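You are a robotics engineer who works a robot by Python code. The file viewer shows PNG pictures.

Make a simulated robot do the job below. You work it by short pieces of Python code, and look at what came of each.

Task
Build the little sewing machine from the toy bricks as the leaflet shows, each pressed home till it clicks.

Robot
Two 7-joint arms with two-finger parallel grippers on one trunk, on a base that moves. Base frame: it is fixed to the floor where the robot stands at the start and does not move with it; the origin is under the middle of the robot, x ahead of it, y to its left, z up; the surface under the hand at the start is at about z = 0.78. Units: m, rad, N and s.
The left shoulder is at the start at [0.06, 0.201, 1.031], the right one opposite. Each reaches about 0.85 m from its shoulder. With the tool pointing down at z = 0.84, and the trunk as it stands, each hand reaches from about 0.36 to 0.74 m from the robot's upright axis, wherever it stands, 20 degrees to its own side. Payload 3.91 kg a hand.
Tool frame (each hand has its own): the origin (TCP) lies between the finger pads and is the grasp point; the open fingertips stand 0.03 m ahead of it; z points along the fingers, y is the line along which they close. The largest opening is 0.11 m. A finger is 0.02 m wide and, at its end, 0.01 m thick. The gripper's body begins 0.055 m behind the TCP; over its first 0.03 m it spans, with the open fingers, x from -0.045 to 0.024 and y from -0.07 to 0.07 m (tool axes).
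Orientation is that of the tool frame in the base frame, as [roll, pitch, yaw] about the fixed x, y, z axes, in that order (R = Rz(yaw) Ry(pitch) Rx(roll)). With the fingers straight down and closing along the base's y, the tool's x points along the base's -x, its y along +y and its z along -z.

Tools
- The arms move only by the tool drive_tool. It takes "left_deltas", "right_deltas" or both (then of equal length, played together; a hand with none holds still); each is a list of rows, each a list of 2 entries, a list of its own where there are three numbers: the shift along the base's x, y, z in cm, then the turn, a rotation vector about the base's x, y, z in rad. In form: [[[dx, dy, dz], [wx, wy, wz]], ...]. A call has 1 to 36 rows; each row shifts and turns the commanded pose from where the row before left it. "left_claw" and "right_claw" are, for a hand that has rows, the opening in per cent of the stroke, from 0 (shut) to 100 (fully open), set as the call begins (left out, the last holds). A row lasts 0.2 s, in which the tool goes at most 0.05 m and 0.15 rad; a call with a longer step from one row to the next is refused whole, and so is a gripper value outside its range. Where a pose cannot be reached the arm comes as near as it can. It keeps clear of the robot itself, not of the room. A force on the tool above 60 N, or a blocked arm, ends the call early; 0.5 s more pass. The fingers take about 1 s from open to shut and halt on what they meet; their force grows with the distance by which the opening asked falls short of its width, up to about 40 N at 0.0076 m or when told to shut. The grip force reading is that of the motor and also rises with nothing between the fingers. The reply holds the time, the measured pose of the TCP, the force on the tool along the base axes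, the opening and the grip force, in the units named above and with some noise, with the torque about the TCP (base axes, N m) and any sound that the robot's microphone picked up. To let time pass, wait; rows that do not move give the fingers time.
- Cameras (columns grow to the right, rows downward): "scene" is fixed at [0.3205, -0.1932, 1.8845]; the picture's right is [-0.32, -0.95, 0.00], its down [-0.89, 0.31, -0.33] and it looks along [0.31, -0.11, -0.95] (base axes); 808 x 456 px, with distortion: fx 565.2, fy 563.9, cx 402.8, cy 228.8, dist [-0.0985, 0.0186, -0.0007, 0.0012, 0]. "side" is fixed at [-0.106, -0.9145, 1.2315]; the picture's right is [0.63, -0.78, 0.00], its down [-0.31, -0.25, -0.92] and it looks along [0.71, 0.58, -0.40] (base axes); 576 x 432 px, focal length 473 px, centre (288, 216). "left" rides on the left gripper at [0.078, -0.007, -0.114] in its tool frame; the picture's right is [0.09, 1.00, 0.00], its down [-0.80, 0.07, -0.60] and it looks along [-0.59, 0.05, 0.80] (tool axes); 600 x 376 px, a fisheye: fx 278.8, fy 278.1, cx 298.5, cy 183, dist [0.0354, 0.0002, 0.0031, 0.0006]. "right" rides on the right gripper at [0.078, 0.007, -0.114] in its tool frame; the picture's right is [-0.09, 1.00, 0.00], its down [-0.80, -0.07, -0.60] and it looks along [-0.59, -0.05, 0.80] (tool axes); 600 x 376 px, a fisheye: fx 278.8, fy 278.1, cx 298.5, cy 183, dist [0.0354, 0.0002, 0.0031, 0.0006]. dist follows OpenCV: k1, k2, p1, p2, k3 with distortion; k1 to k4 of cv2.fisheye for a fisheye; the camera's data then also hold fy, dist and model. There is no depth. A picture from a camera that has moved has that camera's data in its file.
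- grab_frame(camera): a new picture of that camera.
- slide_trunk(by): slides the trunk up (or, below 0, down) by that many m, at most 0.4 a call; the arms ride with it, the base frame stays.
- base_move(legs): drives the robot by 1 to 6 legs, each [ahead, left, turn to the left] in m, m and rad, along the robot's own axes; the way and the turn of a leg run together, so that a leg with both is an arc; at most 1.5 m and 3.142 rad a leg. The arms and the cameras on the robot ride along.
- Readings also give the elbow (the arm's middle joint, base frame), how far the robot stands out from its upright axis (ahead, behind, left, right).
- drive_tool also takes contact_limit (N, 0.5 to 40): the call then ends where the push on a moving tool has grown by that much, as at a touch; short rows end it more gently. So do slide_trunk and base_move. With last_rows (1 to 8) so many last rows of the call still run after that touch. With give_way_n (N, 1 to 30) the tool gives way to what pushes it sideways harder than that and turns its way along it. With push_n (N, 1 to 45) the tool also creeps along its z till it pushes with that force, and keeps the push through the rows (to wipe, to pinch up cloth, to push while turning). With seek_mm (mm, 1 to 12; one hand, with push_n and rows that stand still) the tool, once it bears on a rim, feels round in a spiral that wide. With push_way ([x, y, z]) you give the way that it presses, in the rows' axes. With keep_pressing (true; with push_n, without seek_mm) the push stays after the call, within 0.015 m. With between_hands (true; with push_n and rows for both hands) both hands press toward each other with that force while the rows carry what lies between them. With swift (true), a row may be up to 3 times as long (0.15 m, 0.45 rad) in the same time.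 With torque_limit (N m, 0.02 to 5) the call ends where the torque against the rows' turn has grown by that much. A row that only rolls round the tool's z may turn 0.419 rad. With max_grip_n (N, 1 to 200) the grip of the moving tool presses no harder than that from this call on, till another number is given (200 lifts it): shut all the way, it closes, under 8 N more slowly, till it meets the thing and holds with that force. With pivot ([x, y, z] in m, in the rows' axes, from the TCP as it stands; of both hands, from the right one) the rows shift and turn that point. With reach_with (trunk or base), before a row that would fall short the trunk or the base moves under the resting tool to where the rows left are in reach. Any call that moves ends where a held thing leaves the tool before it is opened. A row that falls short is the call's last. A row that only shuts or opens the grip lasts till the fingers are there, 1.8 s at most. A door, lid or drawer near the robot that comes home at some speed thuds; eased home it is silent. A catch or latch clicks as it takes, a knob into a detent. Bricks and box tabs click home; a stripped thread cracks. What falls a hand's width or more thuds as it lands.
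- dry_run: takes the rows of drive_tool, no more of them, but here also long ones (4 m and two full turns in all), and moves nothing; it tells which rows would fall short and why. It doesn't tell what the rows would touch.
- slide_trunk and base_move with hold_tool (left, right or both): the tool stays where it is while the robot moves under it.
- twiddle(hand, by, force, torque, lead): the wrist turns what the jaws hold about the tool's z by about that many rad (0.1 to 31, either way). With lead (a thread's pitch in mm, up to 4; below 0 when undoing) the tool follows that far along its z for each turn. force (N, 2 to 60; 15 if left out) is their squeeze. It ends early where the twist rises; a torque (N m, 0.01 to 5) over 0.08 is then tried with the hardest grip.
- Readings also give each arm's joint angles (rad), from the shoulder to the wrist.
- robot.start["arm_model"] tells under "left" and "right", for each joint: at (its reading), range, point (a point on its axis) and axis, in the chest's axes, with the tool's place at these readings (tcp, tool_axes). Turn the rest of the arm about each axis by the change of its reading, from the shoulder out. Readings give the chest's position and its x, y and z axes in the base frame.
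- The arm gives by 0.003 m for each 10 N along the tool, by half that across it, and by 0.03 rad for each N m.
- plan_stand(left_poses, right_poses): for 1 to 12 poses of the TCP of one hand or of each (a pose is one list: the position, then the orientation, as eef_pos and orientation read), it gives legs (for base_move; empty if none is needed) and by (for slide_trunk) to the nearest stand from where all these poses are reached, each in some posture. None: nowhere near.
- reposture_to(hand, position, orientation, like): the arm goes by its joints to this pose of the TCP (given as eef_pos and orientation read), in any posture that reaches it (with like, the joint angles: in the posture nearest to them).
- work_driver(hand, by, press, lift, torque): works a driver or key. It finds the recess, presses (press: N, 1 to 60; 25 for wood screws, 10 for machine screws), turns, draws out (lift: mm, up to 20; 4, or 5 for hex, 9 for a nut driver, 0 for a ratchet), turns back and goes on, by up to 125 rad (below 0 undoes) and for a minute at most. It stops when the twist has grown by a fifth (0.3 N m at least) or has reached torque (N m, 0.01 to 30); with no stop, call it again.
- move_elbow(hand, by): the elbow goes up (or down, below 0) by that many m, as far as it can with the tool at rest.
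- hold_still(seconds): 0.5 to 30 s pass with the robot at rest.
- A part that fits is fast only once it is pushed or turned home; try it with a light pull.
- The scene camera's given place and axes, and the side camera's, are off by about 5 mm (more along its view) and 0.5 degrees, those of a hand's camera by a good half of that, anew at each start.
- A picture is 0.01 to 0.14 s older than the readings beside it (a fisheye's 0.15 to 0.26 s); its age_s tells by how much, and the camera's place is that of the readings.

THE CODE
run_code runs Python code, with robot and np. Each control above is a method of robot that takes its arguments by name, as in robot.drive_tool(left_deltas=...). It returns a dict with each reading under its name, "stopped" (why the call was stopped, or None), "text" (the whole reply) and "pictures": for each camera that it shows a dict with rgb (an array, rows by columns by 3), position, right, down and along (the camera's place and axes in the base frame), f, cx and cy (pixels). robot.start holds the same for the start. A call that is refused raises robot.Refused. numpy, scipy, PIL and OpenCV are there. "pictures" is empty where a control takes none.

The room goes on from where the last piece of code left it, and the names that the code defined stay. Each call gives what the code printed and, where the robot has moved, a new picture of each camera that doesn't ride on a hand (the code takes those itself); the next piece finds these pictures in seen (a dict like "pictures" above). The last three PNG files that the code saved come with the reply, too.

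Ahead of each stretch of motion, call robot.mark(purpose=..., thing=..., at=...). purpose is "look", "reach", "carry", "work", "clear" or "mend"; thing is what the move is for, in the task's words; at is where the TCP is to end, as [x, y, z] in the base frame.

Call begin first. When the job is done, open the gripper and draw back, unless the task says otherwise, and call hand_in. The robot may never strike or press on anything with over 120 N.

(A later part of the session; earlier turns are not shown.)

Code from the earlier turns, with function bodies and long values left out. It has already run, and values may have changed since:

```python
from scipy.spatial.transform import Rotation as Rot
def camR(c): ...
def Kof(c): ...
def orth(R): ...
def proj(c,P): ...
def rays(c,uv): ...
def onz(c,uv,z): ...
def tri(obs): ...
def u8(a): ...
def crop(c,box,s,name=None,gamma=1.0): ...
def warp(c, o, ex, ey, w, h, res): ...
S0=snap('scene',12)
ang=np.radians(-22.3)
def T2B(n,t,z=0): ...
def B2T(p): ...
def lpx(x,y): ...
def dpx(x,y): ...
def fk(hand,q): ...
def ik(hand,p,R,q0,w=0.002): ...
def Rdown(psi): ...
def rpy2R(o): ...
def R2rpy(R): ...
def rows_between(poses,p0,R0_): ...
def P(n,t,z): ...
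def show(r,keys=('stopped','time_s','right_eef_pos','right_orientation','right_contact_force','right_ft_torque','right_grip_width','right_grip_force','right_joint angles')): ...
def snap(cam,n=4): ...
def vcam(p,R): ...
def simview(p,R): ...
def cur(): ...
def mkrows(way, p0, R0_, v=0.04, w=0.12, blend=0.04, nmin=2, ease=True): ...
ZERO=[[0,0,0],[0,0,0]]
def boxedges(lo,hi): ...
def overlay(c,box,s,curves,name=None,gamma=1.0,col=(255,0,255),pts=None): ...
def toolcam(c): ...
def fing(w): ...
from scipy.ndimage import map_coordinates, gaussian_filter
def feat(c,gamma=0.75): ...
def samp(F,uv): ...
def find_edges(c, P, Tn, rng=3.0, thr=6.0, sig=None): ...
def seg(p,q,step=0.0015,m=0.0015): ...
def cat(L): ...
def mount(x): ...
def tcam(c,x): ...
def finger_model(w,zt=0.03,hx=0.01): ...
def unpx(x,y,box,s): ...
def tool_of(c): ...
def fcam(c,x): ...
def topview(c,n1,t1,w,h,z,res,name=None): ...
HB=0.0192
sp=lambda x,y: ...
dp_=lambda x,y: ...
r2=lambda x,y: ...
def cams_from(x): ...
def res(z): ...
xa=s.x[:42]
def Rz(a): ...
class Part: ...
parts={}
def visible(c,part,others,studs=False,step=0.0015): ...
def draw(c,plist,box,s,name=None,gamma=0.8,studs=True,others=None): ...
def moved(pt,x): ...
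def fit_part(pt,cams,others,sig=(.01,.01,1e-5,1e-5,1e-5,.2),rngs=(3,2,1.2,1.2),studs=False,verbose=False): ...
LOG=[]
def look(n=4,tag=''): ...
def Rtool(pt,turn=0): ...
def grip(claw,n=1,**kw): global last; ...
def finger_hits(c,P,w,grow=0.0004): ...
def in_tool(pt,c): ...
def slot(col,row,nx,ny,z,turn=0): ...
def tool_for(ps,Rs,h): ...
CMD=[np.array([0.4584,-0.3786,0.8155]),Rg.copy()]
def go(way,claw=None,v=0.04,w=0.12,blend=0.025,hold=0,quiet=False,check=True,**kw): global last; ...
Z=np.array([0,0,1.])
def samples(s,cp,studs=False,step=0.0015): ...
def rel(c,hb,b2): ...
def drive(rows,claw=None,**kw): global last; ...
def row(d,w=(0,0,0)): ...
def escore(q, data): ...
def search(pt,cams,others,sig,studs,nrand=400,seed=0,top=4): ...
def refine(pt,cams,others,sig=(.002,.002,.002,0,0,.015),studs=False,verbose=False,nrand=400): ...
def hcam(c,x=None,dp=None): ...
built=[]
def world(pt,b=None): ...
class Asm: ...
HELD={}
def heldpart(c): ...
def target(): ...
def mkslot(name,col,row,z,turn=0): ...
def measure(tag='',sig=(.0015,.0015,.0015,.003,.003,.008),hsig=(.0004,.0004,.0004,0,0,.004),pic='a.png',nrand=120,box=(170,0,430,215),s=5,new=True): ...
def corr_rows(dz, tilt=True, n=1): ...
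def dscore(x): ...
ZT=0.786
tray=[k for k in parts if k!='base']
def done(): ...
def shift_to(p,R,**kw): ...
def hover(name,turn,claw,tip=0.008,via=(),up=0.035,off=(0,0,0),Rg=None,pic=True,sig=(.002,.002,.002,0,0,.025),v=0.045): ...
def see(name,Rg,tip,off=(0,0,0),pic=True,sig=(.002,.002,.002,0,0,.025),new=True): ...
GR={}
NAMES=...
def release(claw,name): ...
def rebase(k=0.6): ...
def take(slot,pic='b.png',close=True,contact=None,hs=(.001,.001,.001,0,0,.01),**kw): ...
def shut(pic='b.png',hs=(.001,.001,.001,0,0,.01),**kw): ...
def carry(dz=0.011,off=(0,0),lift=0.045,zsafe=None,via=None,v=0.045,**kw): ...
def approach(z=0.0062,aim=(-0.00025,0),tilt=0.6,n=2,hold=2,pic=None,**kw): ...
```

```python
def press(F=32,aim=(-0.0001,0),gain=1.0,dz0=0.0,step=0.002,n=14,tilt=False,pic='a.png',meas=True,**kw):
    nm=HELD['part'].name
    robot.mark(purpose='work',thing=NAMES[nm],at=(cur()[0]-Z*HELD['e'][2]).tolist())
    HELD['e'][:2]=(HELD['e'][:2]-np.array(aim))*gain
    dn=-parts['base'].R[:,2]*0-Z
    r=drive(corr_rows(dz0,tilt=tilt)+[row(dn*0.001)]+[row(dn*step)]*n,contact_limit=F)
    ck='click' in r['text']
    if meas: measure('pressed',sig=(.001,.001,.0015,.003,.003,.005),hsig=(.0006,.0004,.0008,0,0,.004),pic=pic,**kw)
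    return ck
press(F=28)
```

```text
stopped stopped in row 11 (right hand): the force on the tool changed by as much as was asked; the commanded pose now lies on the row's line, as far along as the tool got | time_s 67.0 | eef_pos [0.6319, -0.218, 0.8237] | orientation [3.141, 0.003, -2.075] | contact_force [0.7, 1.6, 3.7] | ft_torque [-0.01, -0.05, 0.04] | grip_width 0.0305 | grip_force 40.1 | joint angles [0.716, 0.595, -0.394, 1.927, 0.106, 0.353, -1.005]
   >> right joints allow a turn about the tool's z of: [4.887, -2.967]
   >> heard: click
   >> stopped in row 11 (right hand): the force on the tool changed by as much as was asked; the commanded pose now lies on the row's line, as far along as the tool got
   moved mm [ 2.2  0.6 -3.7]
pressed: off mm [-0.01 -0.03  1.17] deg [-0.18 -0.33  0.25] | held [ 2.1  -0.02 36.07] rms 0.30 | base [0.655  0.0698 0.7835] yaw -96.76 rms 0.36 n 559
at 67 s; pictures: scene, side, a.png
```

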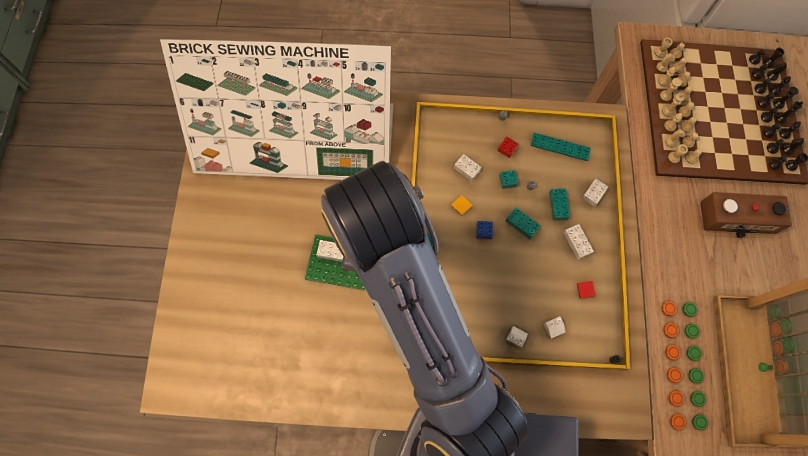

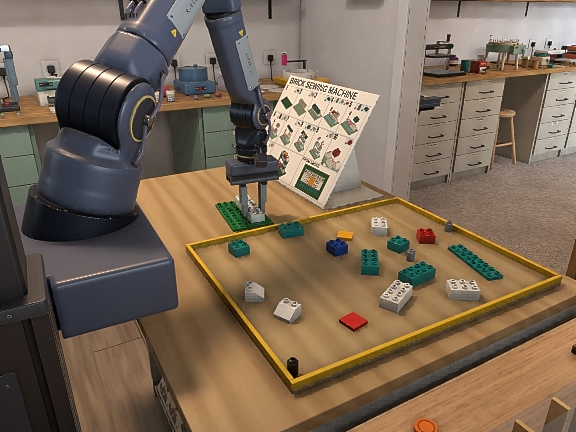

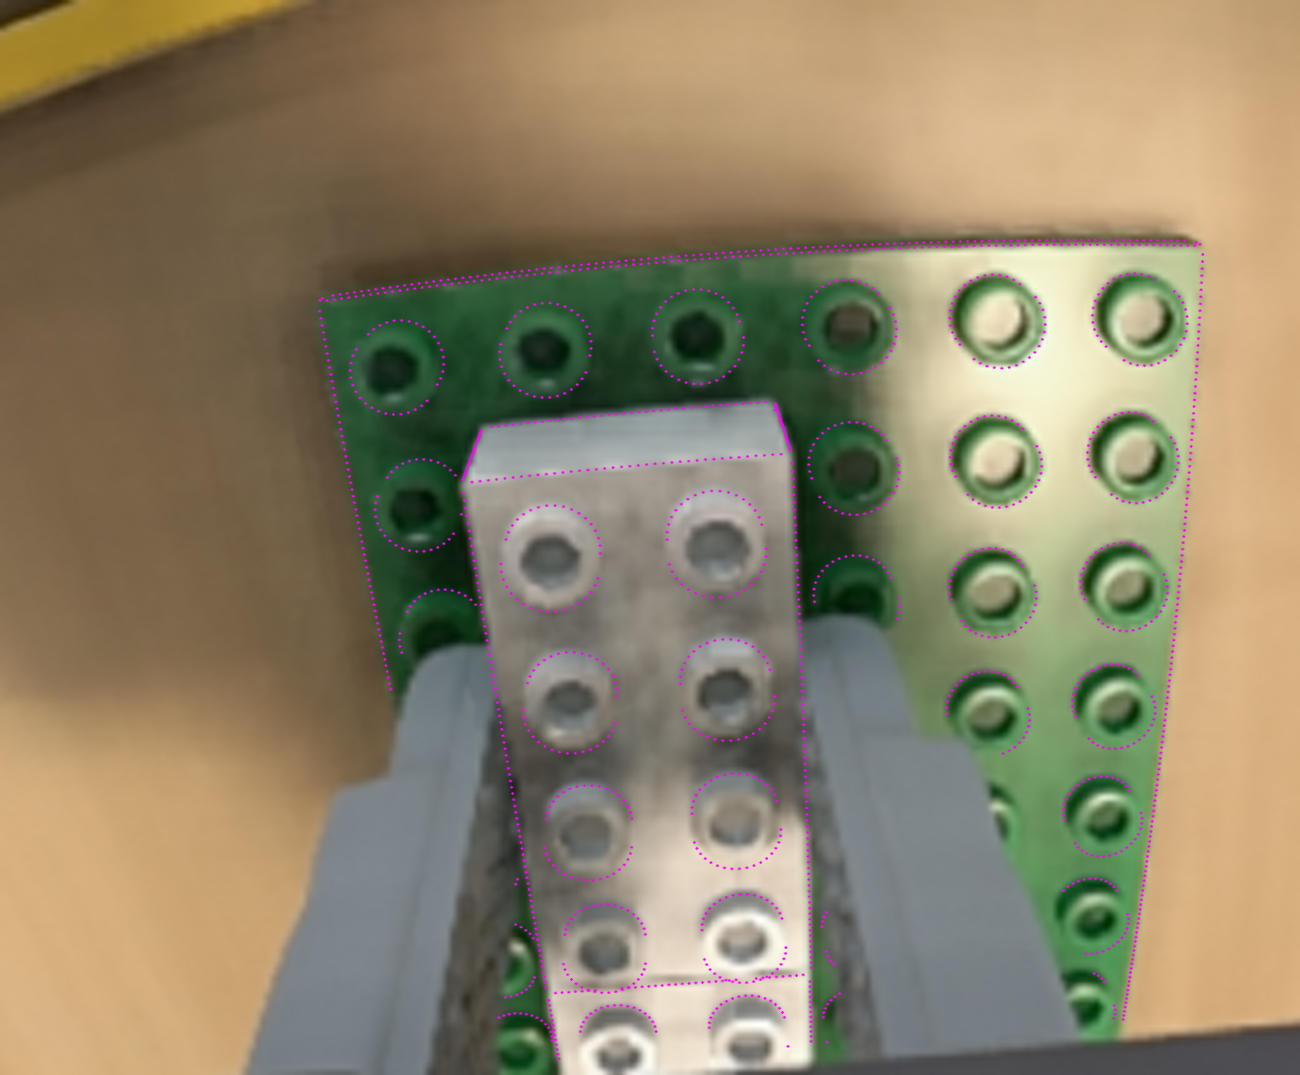

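```python
idx=list(range(len(LOG)-4,len(LOG))); print([LOG[i]['tag'] for i in idx])
GAM=0.75
def feat(c,gamma=None):
    g=GAM
    if c.get('Fg')!=g or 'F' not in c:
        c['F']=np.stack([gaussian_filter(255*(np.clip(c['rgb'][...,k],0,255)/255.)**g,0.3) for k in range(3)],0); c['Fg']=g
    return c['F']
for GAM in (0.75,1.0,1.5,2.2):
    out=[]
    for i in idx:
        c=hcam(LOG[i]); h=heldpart(c)
        for it in range(3): h=fit_part(h,[c],[],sig=(.01,.01,.01,1e-6,1e-6,.05),rngs=(1.3,))
        out.append((in_tool(h,c)[0]*1000).round(2).tolist()+[round(h.rms,2)])
    A=Asm(parts['base'],built)
    for it in range(3): A=fit_part(A,[c],[h],sig=(.01,.01,.01,.01,.01,.05),rngs=(1.3,),studs=True)
    print(GAM,out,'home off',((h.p-A.W(HELD['slot'].p))@A.R*1000).round(2),round(A.rms,2))
```

```text
['grip', 'hover', 'near', 'pressed']
0.75 [[1.77, -0.11, 37.55, np.float64(0.29)], [2.07, -0.05, 36.93, np.float64(0.34)], [2.07, -0.03, 36.83, np.float64(0.32)], [2.1, -0.01, 36.07, np.float64(0.3)]] home off [-0.01 -0.03  1.17] 0.35
1.0 [[1.7, -0.11, 37.68, np.float64(0.28)], [1.87, -0.05, 37.22, np.float64(0.31)], [1.86, -0.03, 37.19, np.float64(0.31)], [1.93, -0.02, 36.33, np.float64(0.3)]] home off [-0.24 -0.02  0.85] 0.31
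1.5 [[1.53, -0.12, 37.95, np.float64(0.29)], [1.59, -0.07, 37.77, np.float64(0.31)], [1.57, -0.04, 37.75, np.float64(0.29)], [1.72, -0.03, 36.77, np.float64(0.31)]] home off [-0.54 -0.02  0.34] 0.3
2.2 [[1.39, -0.12, 38.23, np.float64(0.28)], [1.37, -0.1, 38.23, np.float64(0.27)], [1.36, -0.07, 38.18, np.float64(0.29)], [1.32, -0.06, 38.23, np.float64(0.26)]] home off [-0.99  0.01 -0.99] 0.28
at 67 s; pictures: none, as the robot has not moved
```

```python
GAM=0.75
def linf(c):
    if 'L' not in c: c['L']=np.stack([gaussian_filter((np.clip(c['rgb'][...,k],0,255)/255.)**2.2,0.3) for k in range(3)],0)
    return c['L']
_h=hcam
def hcam(c,x=None,dp=None):
    linf(c); return _h(c,x,dp)
def find_edges(c,P,Tn,rng=3.0,thr=6.0,sig=None):
    uv=proj(c,P); t=proj(c,P+Tn*1e-4)-uv; t/=np.linalg.norm(t,axis=1)[:,None]+1e-12; n=np.c_[-t[:,1],t[:,0]]
    s=np.arange(-rng-1.0,rng+1.01,0.1); F=linf(c)
    prof=sum(samp(F,uv[:,None]+n[:,None]*s[None,:,None]+t[:,None]*k) for k in (-1,0,1))/3
    prof=prof*87/(prof.mean(1,keepdims=True)+0.004)**0.66
    g=np.linalg.norm(prof[:,10:]-prof[:,:-10],axis=2); sg=(s[10:]+s[:-10])/2
    g=gaussian_filter(g,(0,3),mode='nearest')
    w=np.exp(-0.5*(sg/(sig or rng))**2)
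    pk=np.zeros_like(g,bool); pk[:,1:-1]=(g[:,1:-1]>=g[:,:-2])&(g[:,1:-1]>g[:,2:])
    sc=np.where(pk&(np.abs(sg)<=rng),g*w,0); i=sc.argmax(1); ar=np.arange(len(P))
    ok=(sc[ar,i]>0)&(g[ar,i]>thr)&(uv[:,0]>2)&(uv[:,0]<c['rgb'].shape[1]-3)&(uv[:,1]>2)&(uv[:,1]<c['rgb'].shape[0]-3)
    return uv+n*sg[i][:,None],n,ok,g[ar,i]
i1=[i for i,l in enumerate(LOG) if l['tag']=='pressed'][-2]; i2=len(LOG)-1
def setup(i,slot_,t,items):
    c=hcam(LOG[i]); p,R=c['tool']; h=parts['w4a'].copy(); h.p=p+R@np.array(t); h.R=R@np.diag([1.,-1,-1])
    A=Asm(parts['base'],items); A.R=h.R.copy(); A.p=h.p-A.R@slot_.p
    h=refine(h,[c],[],sig=(.0005,.0005,.0005,0,0,.004),nrand=30); A=refine(A,[c],[h],sig=(.001,.001,.001,.003,.003,.005),studs=True,nrand=60)
    return c,h,A,slot_
cases=[setup(i1,built[0],(0,0,.0384),[]),setup(i2,HELD['slot'],(.0014,0,.038),built)]
for GAP,HS,RS in [(.0001,.0046,.0047),(.0002,.0046,.0047),(.0002,.004,.0047),(.0002,.0034,.0047),(.0002,.004,.0045),(.0001,.004,.0047),(.0002,.0046,.0045)]:
    o=[]
    for c,h,A,sl in cases:
        for it in range(3):
            h=fit_part(h,[c],[],sig=(.01,.01,.01,1e-6,1e-6,.05),rngs=(1.3,)); A=fit_part(A,[c],[h],sig=(.01,.01,.01,.01,.01,.05),rngs=(1.3,),studs=True)
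        o.append('%s held %s rms %.3f %.3f'%(((h.p-A.W(sl.p))@A.R*1000).round(2),(in_tool(h,c)[0]*1000).round(2),h.rms,A.rms))
    print(GAP,HS,RS,o)
```

```text
0.0001 0.0046 0.0047 ['[-1.04  0.11 -1.26] held [-0.58 -0.16 39.66] rms 0.192 0.254', '[-1.04  0.02 -1.42] held [ 1.28 -0.07 38.57] rms 0.292 0.296']
0.0002 0.0046 0.0047 ['[-0.77  0.07 -0.81] held [-0.28 -0.14 39.09] rms 0.154 0.289', '[-0.74 -0.04 -0.86] held [ 1.6  -0.03 37.87] rms 0.286 0.295']
0.0002 0.004 0.0047 ['[-0.77  0.08 -0.96] held [-0.27 -0.14 39.06] rms 0.205 0.290', '[-0.74 -0.03 -1.  ] held [ 1.6  -0.03 37.85] rms 0.286 0.294']
0.0002 0.0034 0.0047 ['[-0.79  0.08 -1.05] held [-0.27 -0.14 39.06] rms 0.205 0.303', '[-0.73 -0.01 -1.09] held [ 1.6  -0.03 37.85] rms 0.286 0.367']
0.0002 0.004 0.0045 ['[-1.    0.07 -1.11] held [-0.27 -0.14 39.06] rms 0.205 0.439', '[-0.96 -0.04 -1.04] held [ 1.6  -0.03 37.85] rms 0.286 0.441']
0.0001 0.004 0.0047 ['[-1.05  0.12 -1.43] held [-0.57 -0.16 39.63] rms 0.202 0.291', '[-1.04  0.02 -1.49] held [ 1.29 -0.06 38.49] rms 0.289 0.295']
0.0002 0.0046 0.0045 ['[-0.97  0.07 -0.99] held [-0.27 -0.14 39.06] rms 0.205 0.356', '[-0.9  -0.05 -0.91] held [ 1.6  -0.03 37.85] rms 0.286 0.395']
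at 67 s; pictures: none, as the robot has not moved
```

```python
for GAP,HS,RS in [(.0002,.0046,.0048),(.0002,.004,.0048),(.0003,.0046,.0048),(.0003,.0046,.0049),(.00035,.0046,.0048),(.0004,.0046,.0047),(.0003,.005,.0048)]:
    o=[]
    for c,h,A,sl in cases:
        for it in range(4):
            h=fit_part(h,[c],[],sig=(.01,.01,.01,1e-6,1e-6,.05),rngs=(1.3,)); A=fit_part(A,[c],[h],sig=(.01,.01,.01,.01,.01,.05),rngs=(1.3,),studs=True)
        o.append('%s held %s rms %.3f %.3f'%(((h.p-A.W(sl.p))@A.R*1000).round(2),(in_tool(h,c)[0]*1000).round(2),h.rms,A.rms))
    print(GAP,HS,RS,o)
```

```text
0.0002 0.0046 0.0048 ['[-0.71  0.1  -0.77] held [-0.29 -0.14 39.12] rms 0.153 0.299', '[-0.64 -0.03 -0.86] held [ 1.59 -0.03 37.87] rms 0.295 0.300']
0.0002 0.004 0.0048 ['[-0.68  0.11 -0.89] held [-0.27 -0.14 39.05] rms 0.202 0.205', '[-0.67 -0.01 -1.03] held [ 1.59 -0.03 37.89] rms 0.297 0.269']
0.0003 0.0046 0.0048 ['[-0.4   0.06 -0.27] held [ 0.03 -0.11 38.5 ] rms 0.228 0.299', '[-0.25 -0.08  0.11] held [ 1.97  0.01 36.85] rms 0.294 0.303']
0.0003 0.0046 0.0049 ['[-0.34  0.08 -0.28] held [ 0.04 -0.11 38.47] rms 0.175 0.416', '[-0.13 -0.08  0.2 ] held [ 1.98  0.02 36.76] rms 0.265 0.379']
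0.00035 0.0046 0.0048 ['[-0.24  0.04  0.01] held [ 0.2  -0.09 38.16] rms 0.294 0.297', '[-0.02 -0.12  0.83] held [ 2.22  0.04 36.05] rms 0.260 0.303']
0.0004 0.0046 0.0047 ['[-0.17 -0.02  0.25] held [ 0.37 -0.08 37.79] rms 0.290 0.307', '[ 0.14 -0.14  1.43] held [ 2.43  0.06 35.43] rms 0.315 0.303']
0.0003 0.005 0.0048 ['[-0.4   0.06 -0.19] held [ 0.03 -0.11 38.48] rms 0.216 0.383', '[-0.22 -0.09  0.24] held [ 1.98  0.02 36.76] rms 0.265 0.383']
at 67 s; pictures: none, as the robot has not moved
```

```python
GAP,HS,RS=.0003,.0044,.0048
def aimxy(extra=(0,0)):
    b=parts['base']; return ((HELD['c']['tool'][1][:,0]*-0.0003)@b.R)[:2]+np.array(extra)
def take(slot,pic='b.png',close=True,contact=None,hs=(.001,.001,.001,0,0,.01),**kw):
    q=GR['q']; Rg=GR['Rg']
    pg=q.W(np.array(GR['off'],float)+[0,0,GR['tip']])-Rg[:,2]*0.03
    rebase(0.45)
    go([(pg,Rg)],v=0.018,**({'contact_limit':contact} if contact else {}))
    HELD.clear(); HELD.update(part=parts[GR['name']],slot=slot,t=Rg.T@(q.p-pg),R=Rg.T@q.R)
    if close: shut(pic,hs,**kw)
def shut(pic='b.png',hs=(.0015,.001,.0015,0,0,.01),**kw):
    drive([ZERO],claw=0,**kw)
    c=look(4,'grip'); LOG[-1]['held']=c['held']=True
    h=refine(heldpart(c),[c],[],sig=hs,nrand=200); HELD['t'],HELD['R']=in_tool(h,c)
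    print('held',(HELD['t']*1000).round(2),'rms %.2f'%h.rms,h.N,'bottom z',h.p[2].round(4))
    if pic: draw(c,[h],(190,10,410,215),4,pic)
    rebase(0.3)
release(45,'w4b'); done(); rebase(0.5)
hover('t4a',np.pi/2,72,via=[(CMD[0]+Z*0.05,CMD[1])])
```

```text
stopped None | time_s 67.7 | eef_pos [0.6306, -0.2184, 0.8226] | orientation [3.141, 0.001, -2.075] | contact_force [-0.1, 0.2, -0.8] | ft_torque [-0.02, 0.01, 0.02] | grip_width 0.049 | grip_force 0.1 | joint angles [0.714, 0.599, -0.394, 1.93, 0.108, 0.349, -1.004]
   >> right joints allow a turn about the tool's z of: [4.887, -2.967]
   moved mm [-1.1 -0.9 -1.1]
stopped None | time_s 72.0 | eef_pos [0.6009, -0.5511, 0.8608] | orientation [-3.138, -0.005, 2.136] | contact_force [-0.8, 1.0, -0.2] | ft_torque [0.0, -0.02, 0.02] | grip_width 0.0796 | grip_force 0.0 | joint angles [1.36, 0.627, -0.728, 1.693, 0.796, 0.761, -0.281]
   >> right joints allow a turn about the tool's z of: [3.491, -3.491]
   err mm (n,t,z) [ 0.8 -1.8  1.8] mrad [2. 6. 2.]
t4a moved mm [-4.43  3.2   2.26] deg [-0.   -0.   -0.27] rms 0.14 188
   z 0.7883
at 72 s; pictures: scene, side, a.png
```

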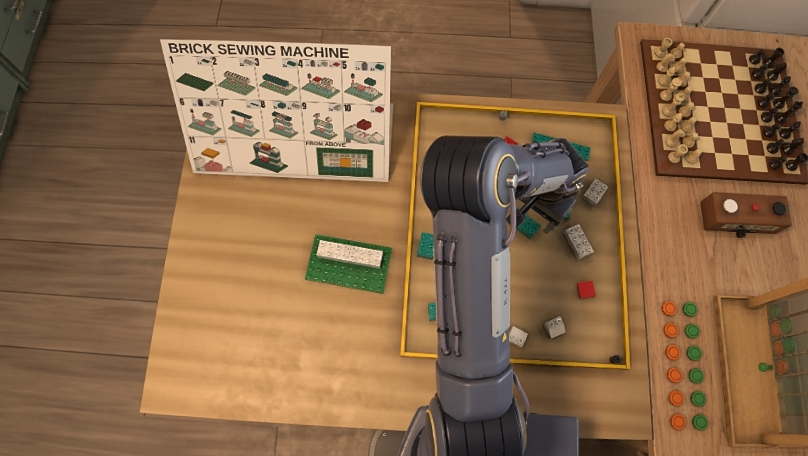

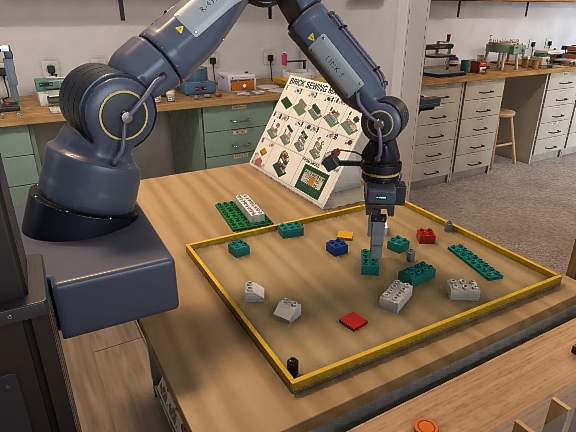

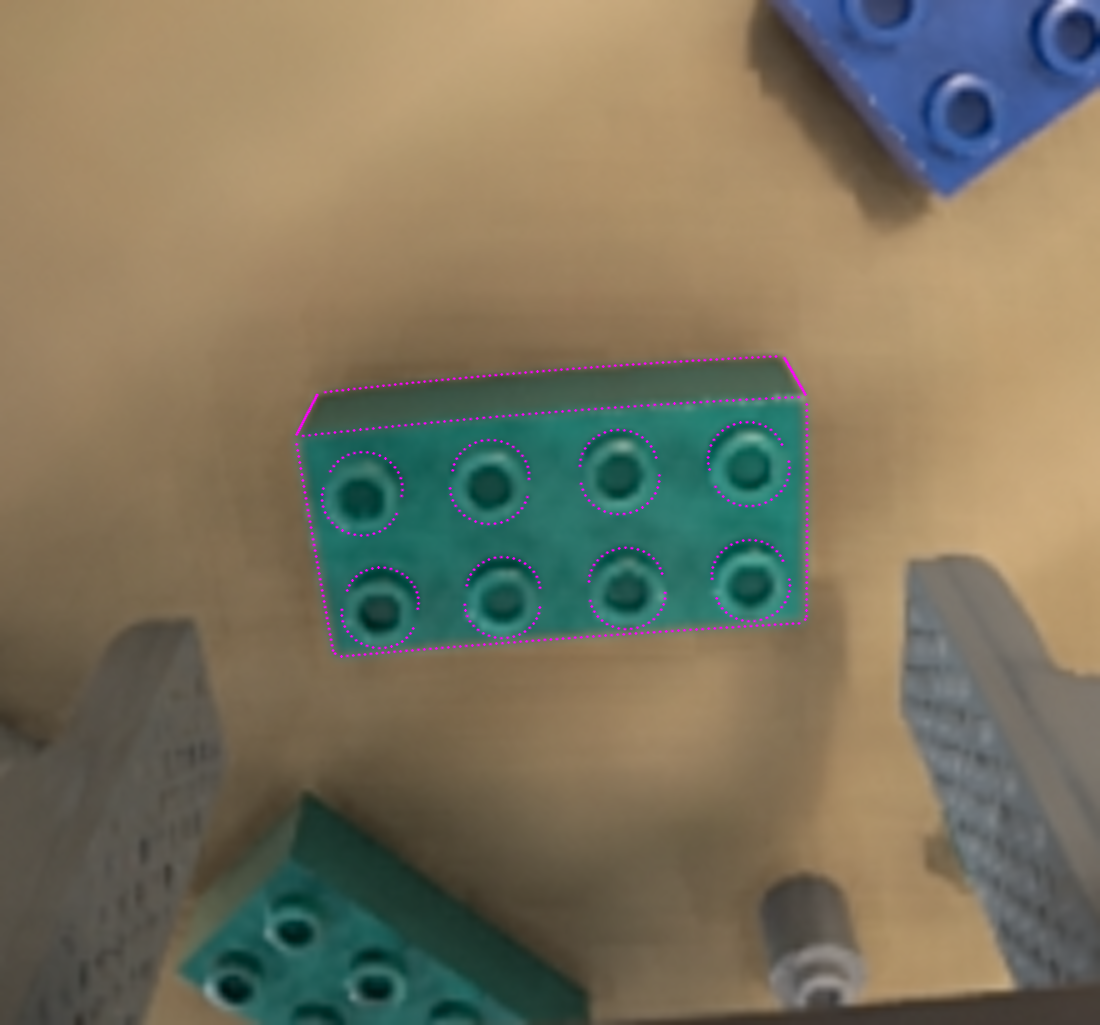

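```python
Sp=fcam(S0,xa[6:12])['position']
for k in tray:
    d=Sp-parts[k].p; parts[k].p[:2]+=d[:2]/d[2]*0.0085
take(mkslot('t4a',1,1,0))
print(np.degrees(parts['t4a'].yaw-ang))
def pick_turn():
    # which way round the held part goes into its slot: the one that turns the wrist least
    s=HELD['slot']; b=parts['base']; best=None
    opts=[0] if s.kind=='slope' else ([0,np.pi/2,np.pi,-np.pi/2] if s.nx==s.ny else [0,np.pi])
    return [(round(np.degrees(t)),round(np.degrees(np.arctan2(*(b.R@Rz(t)@s.R@HELD['R'].T)[[1,0],0])-ang))) for t in opts]
print(pick_turn())
carry(off=(0,-0.004))
```

```text
stopped None | time_s 73.2 | eef_pos [0.5961, -0.5437, 0.8267] | orientation [-3.141, 0.002, 2.13] | contact_force [-0.4, 0.0, 0.0] | ft_torque [0.0, 0.01, 0.01] | grip_width 0.0796 | grip_force 0.0 | joint angles [1.393, 0.688, -0.661, 1.714, 0.873, 0.674, -0.333]
   >> right joints allow a turn about the tool's z of: [3.491, -3.665]
   err mm (n,t,z) [-2.   0.   0.4] mrad [-2. -1.  0.]
stopped None | time_s 74.5 | eef_pos [0.5963, -0.5433, 0.8264] | orientation [-3.137, 0.002, 2.131] | contact_force [0.5, -0.1, 1.0] | ft_torque [0.03, -0.01, -0.01] | grip_width 0.0624 | grip_force 40.4 | joint angles [1.388, 0.688, -0.665, 1.71, 0.866, 0.677, -0.325]
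   >> right joints allow a turn about the tool's z of: [3.491, -3.665]
   moved mm [ 0.   0.4 -0.3]
held [-1.4  -0.1  39.07] rms 0.21 187 bottom z 0.7873
54.58754796682566
[(0, -7), (180, 173)]
stopped None | time_s 79.6 | eef_pos [0.6308, -0.1466, 0.8355] | orientation [-3.14, 0.005, -0.515] | contact_force [0.1, -0.3, -0.6] | ft_torque [-0.01, -0.02, 0.0] | grip_width 0.0624 | grip_force 40.4 | joint angles [-0.044, 1.316, -1.492, 1.871, 1.44, 1.089, 2.995]
   >> right joints allow a turn about the tool's z of: [0.0, -6.283]
   err mm (n,t,z) [-1.1  0.1 -1.5] mrad [ 4.  4. -3.]
hover: off mm [ 1.12 -5.67 10.1 ] deg [-0.43  0.28 -0.66] | held [-1.47 -0.16 39.27] rms 0.29 | base [0.6557 0.071  0.7831] yaw -96.48 rms 0.30 n 1370
at 80 s; pictures: scene, side, b.png, a.png
```

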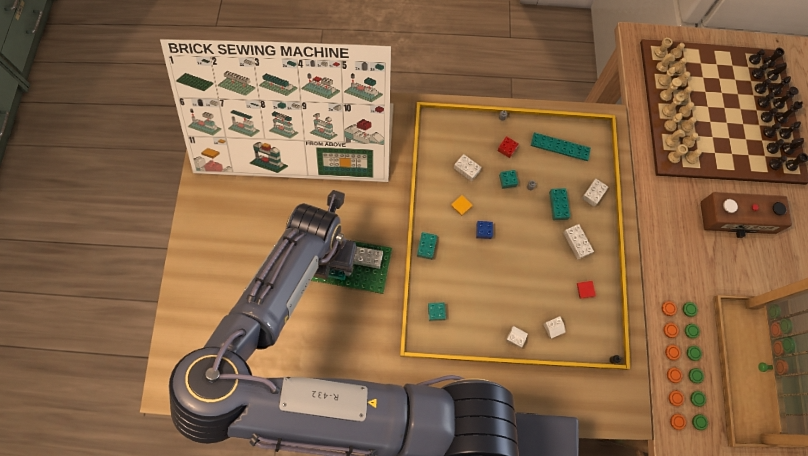

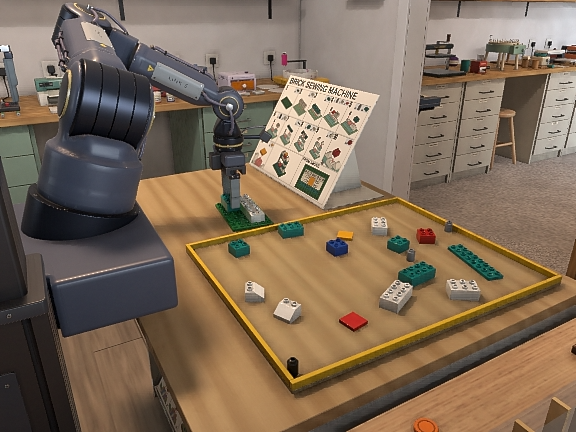

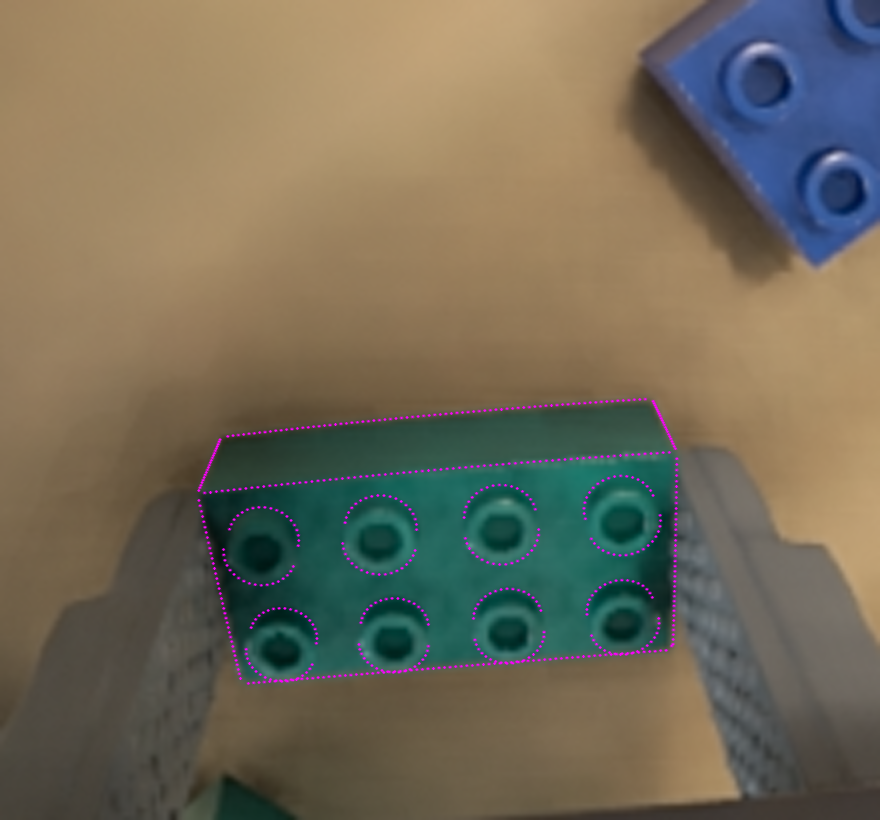

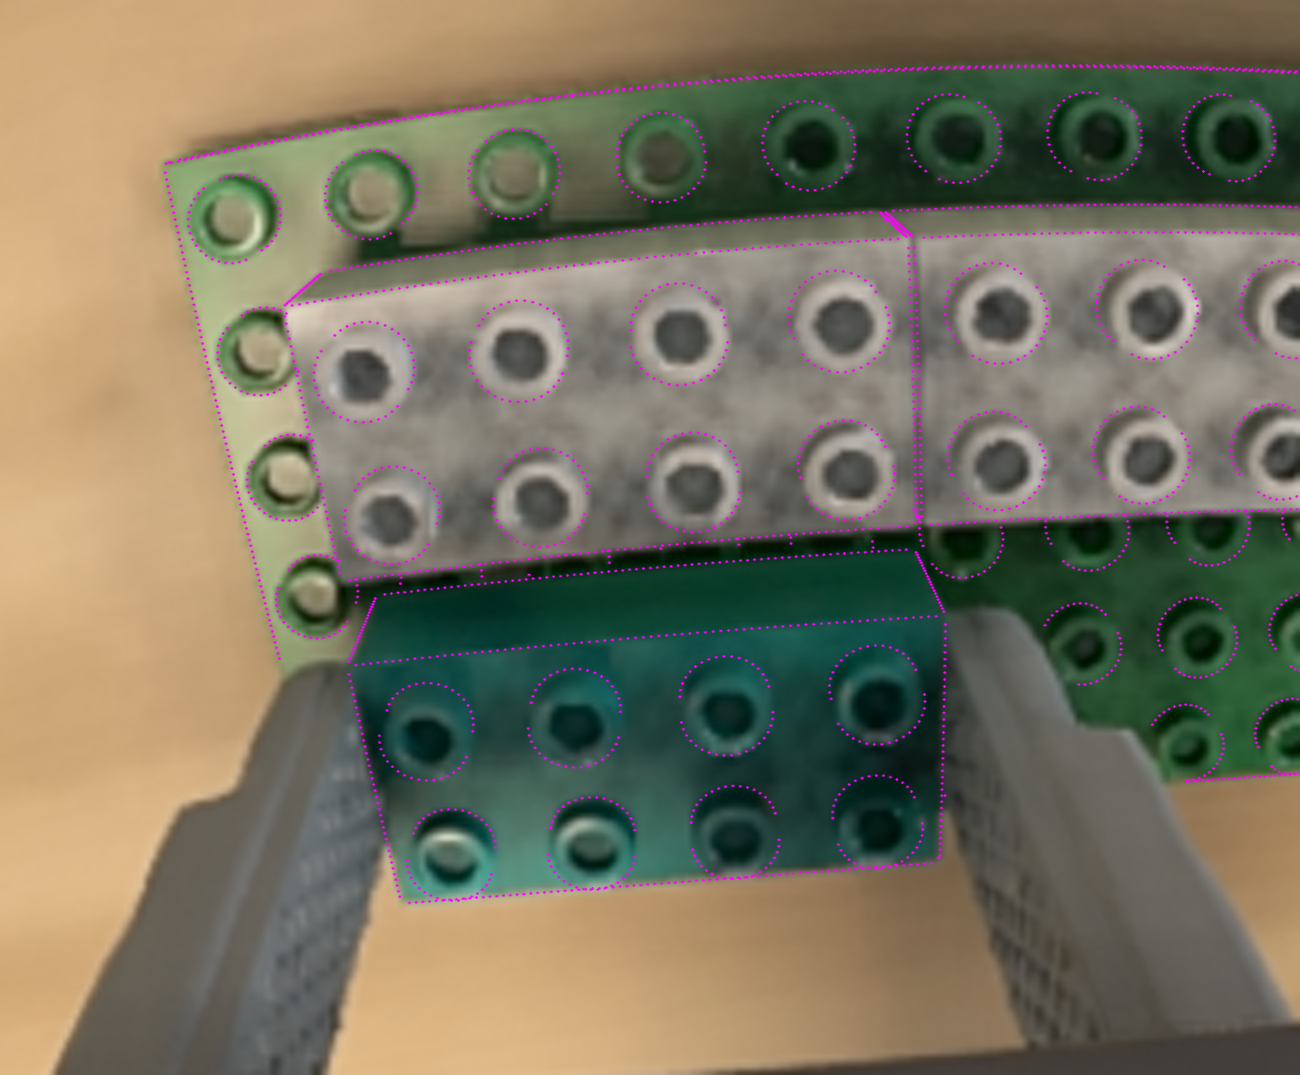

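```python
approach(z=0.0065,aim=aimxy((0,0.0001)),n=3,pic='a.png')
```

```text
stopped None | time_s 80.7 | eef_pos [0.6371, -0.1496, 0.8322] | orientation [-3.141, -0.001, -0.505] | contact_force [0.6, 0.1, -0.6] | ft_torque [0.02, 0.02, 0.02] | grip_width 0.0624 | grip_force 40.3 | joint angles [-0.028, 1.319, -1.485, 1.855, 1.445, 1.08, 2.986]
   >> right joints allow a turn about the tool's z of: [0.0, -6.283]
   moved mm [ 7.  -0.4 -3.3]
near: off mm [-0.04  0.09  6.81] deg [ 0.05  0.25 -0.21] | held [-1.27 -0.17 38.98] rms 0.36 | base [0.6572 0.07   0.7833] yaw -96.47 rms 0.31 n 1363
at 81 s; pictures: scene, side, a.png
```

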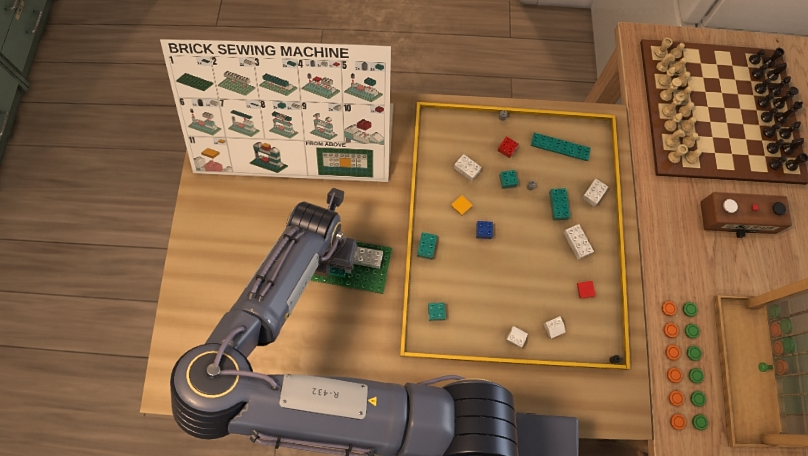

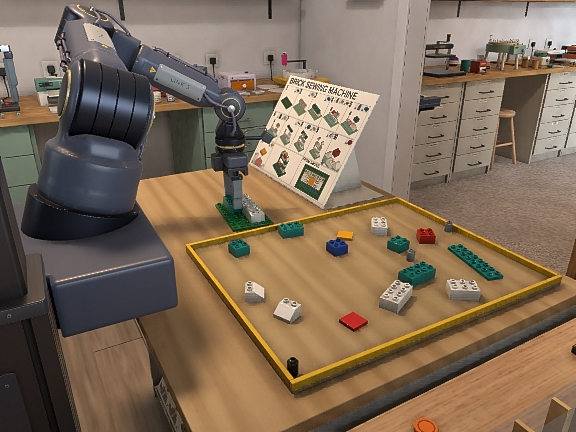

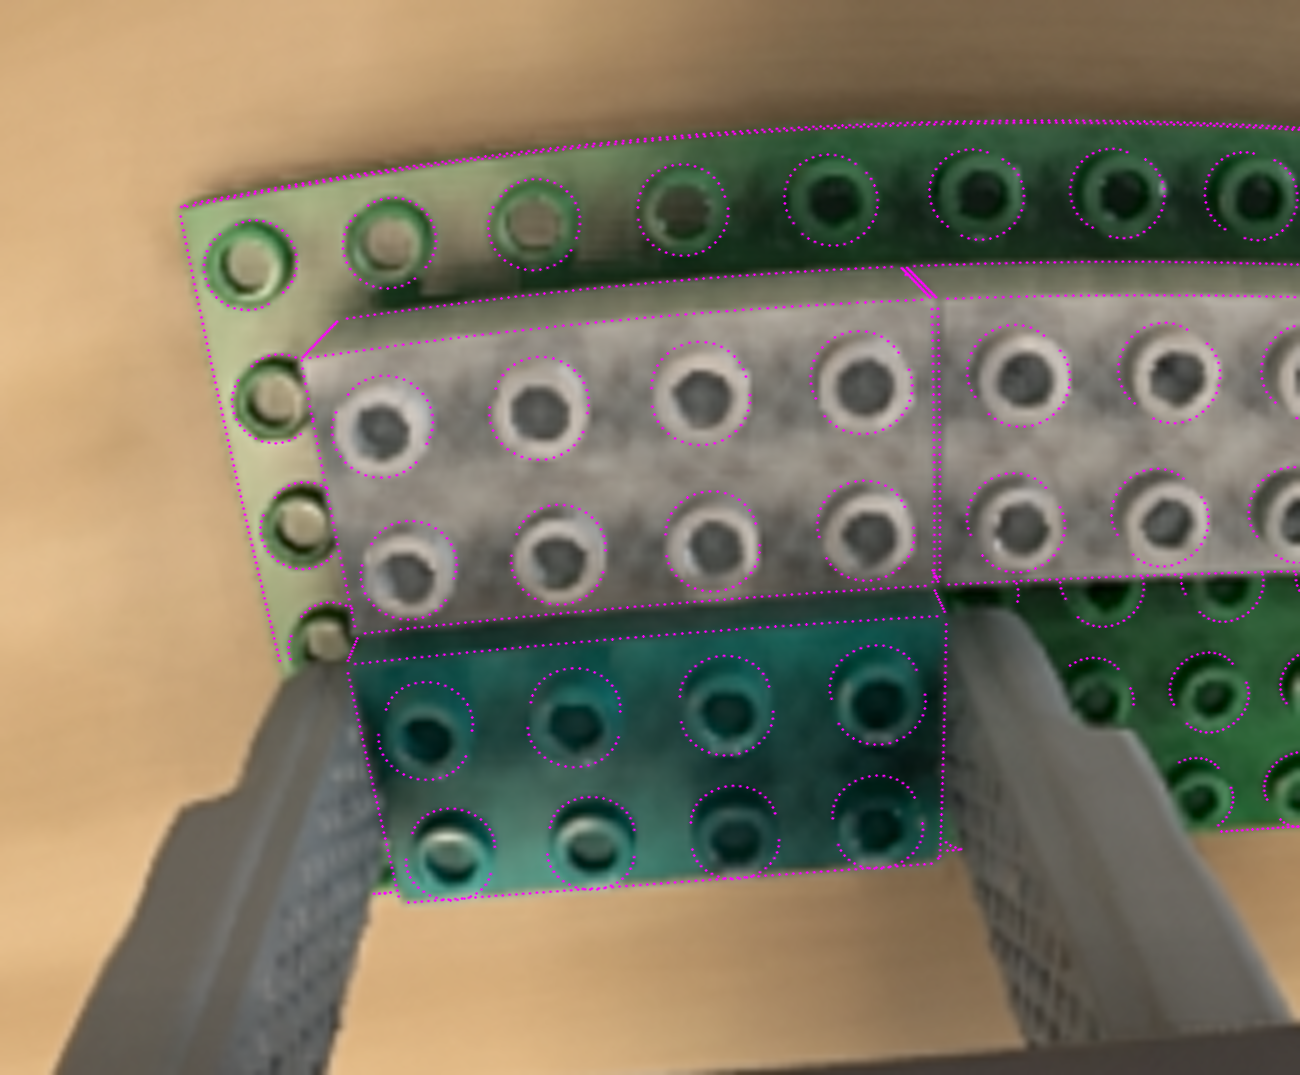

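```python
press(F=28,gain=0.0,dz0=-0.001)
```

```text
stopped stopped in row 11 (right hand): the force on the tool changed by as much as was asked; the commanded pose now lies on the row's line, as far along as the tool got | time_s 83.4 | eef_pos [0.6372, -0.1503, 0.8262] | orientation [-3.141, -0.001, -0.505] | contact_force [0.6, 0.8, 3.1] | ft_torque [-0.01, 0.07, 0.0] | grip_width 0.0624 | grip_force 40.1 | joint angles [-0.017, 1.321, -1.468, 1.85, 1.45, 1.065, 2.983]
   >> right joints allow a turn about the tool's z of: [0.0, -6.283]
   >> heard: click
   >> stopped in row 11 (right hand): the force on the tool changed by as much as was asked; the commanded pose now lies on the row's line, as far along as the tool got
   moved mm [ 0.4 -0.6 -6. ]
pressed: off mm [-0.27  1.65  2.36] deg [ 0.03  0.19 -0.01] | held [-0.03 -0.29 37.56] rms 0.31 | base [0.6572 0.0693 0.7832] yaw -96.49 rms 0.31 n 1382
at 83 s; pictures: scene, side, a.png
```

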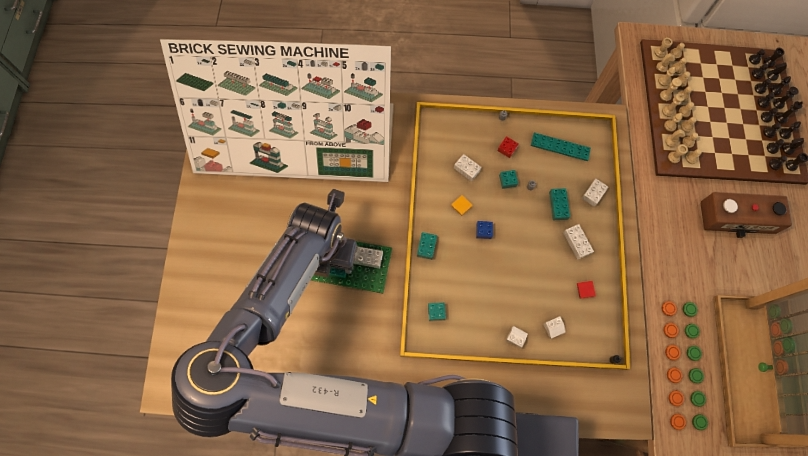

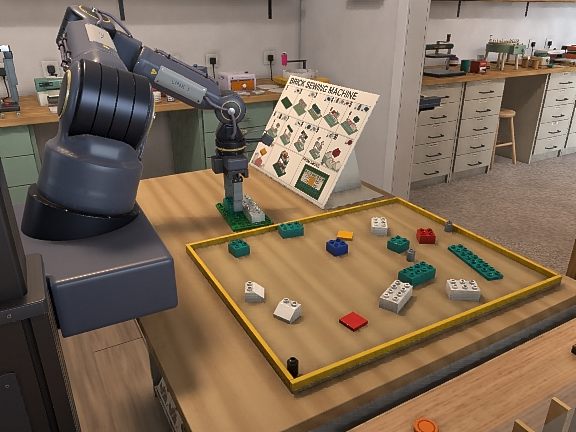

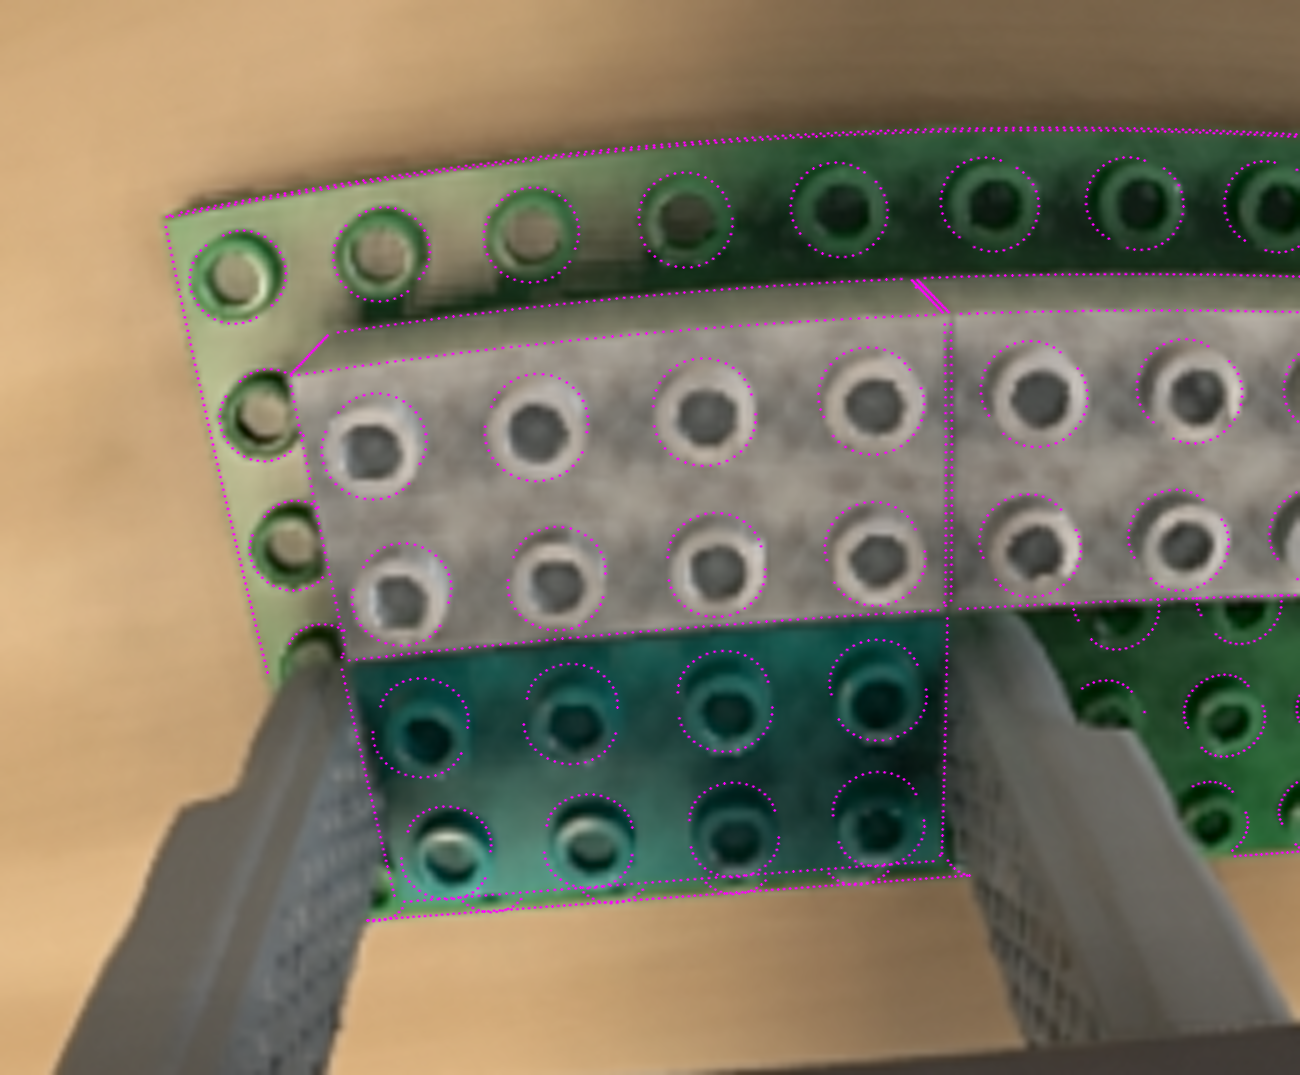

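```python
def measure(tag='',sig=(.0015,.0015,.0015,.003,.003,.008),hsig=(.0003,.0003,.0003,0,0,.003),pic='a.png',nrand=120,box=(170,0,430,215),s=5,new=True,hstuds=False):
    if new: look(4,tag); LOG[-1]['held']=True
    c=hcam(LOG[-1]); h=heldpart(c)
    A=refine(Asm(parts['base'],built),[c],[h],sig=sig,studs=True,nrand=nrand)
    b=parts['base']; b.p=A.p.copy(); b.R=A.R.copy(); ps,Rs=target(); t0=HELD['t'].copy()
    e0=(h.p-ps)@b.R
    if hsig is not None:
        h2=refine(h,[c],[A],sig=hsig,nrand=40,studs=hstuds); t,R_=in_tool(h2,c)
        note='refit %s rms %.2f -> off %s'%((t*1000).round(2),h2.rms,((h2.p-ps)@b.R*1000).round(2)); HELD['refit']=(t,R_,h2)
    else: note=''
    e=e0; w=Rot.from_matrix(h.R@Rs.T).as_rotvec()@b.R
    if h.kind=='round': w=np.cross(b.R[:,2],h.R[:,2])@b.R
    print('%s: off mm %s deg %s | held %s %s | base %s yaw %.2f rms %.2f n %d'%(tag,(e*1000).round(2),np.degrees(w).round(2),(t0*1000).round(2),note,B2T(b.p),np.degrees(b.yaw-ang),A.rms,A.N))
    if pic: draw(c,[h,A],box,s,pic)
    HELD.update(e=e,w=w,h=h,c=c); return e,w
def psi_of(R): return (np.degrees(np.arctan2(R[1,0],R[0,0])-ang)+30)%360-30
def set_turn(psi):
    # choose the slot's symmetric turn that puts the camera side nearest to psi (table degrees)
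    s=HELD['slot']; b=parts['base']
    opts=[0] if s.kind=='slope' else ([0,np.pi/2,np.pi,-np.pi/2] if s.nx==s.ny else [0,np.pi])
    if s.kind=='round':
        a=np.radians(psi-psi_of(b.R@s.R@HELD['R'].T)); opts=[a]
    t=min(opts,key=lambda t:abs((psi_of(b.R@Rz(t)@s.R@HELD['R'].T)-psi+180)%360-180)); s.R=Rz(t)@s.R
    print('psi now %.0f -> at place %.0f'%(psi_of(CMD[1]),psi_of(b.R@s.R@HELD['R'].T)))
release(68,'t4a'); done(); rebase(0.5)
hover('t4b',0,38,tip=HB+0.0008,up=0.010,via=[(CMD[0]+Z*0.05,CMD[1])])
```

```text
stopped None | time_s 84.2 | eef_pos [0.6346, -0.1489, 0.8254] | orientation [3.141, -0.001, -0.507] | contact_force [0.7, -0.4, 0.7] | ft_torque [0.02, 0.0, 0.01] | grip_width 0.0743 | grip_force 0.0 | joint angles [-0.019, 1.323, -1.464, 1.854, 1.452, 1.061, 2.983]
   >> right joints allow a turn about the tool's z of: [0.0, -6.283]
   moved mm [-2.9  0.3 -0.8]
stopped None | time_s 87.6 | eef_pos [0.6129, -0.6339, 0.8578] | orientation [3.137, -0.001, -0.284] | contact_force [-0.2, 3.2, 24.7] | ft_torque [0.15, 0.17, -0.01] | grip_width 0.0621 | grip_force 39.9 | joint angles [1.321, 1.082, -1.333, 1.403, 1.363, 1.278, 1.899]
   >> right joints allow a turn about the tool's z of: [1.047, -5.76]
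   err mm (n,t,z) [-0.9  1.  11.8] mrad [-5.  0.  2.]
t4b moved mm [-2.07  1.73  0.31] deg [-0.    0.    0.35] rms 0.25 91
   z 0.7863
at 88 s; pictures: scene, side, a.png
```

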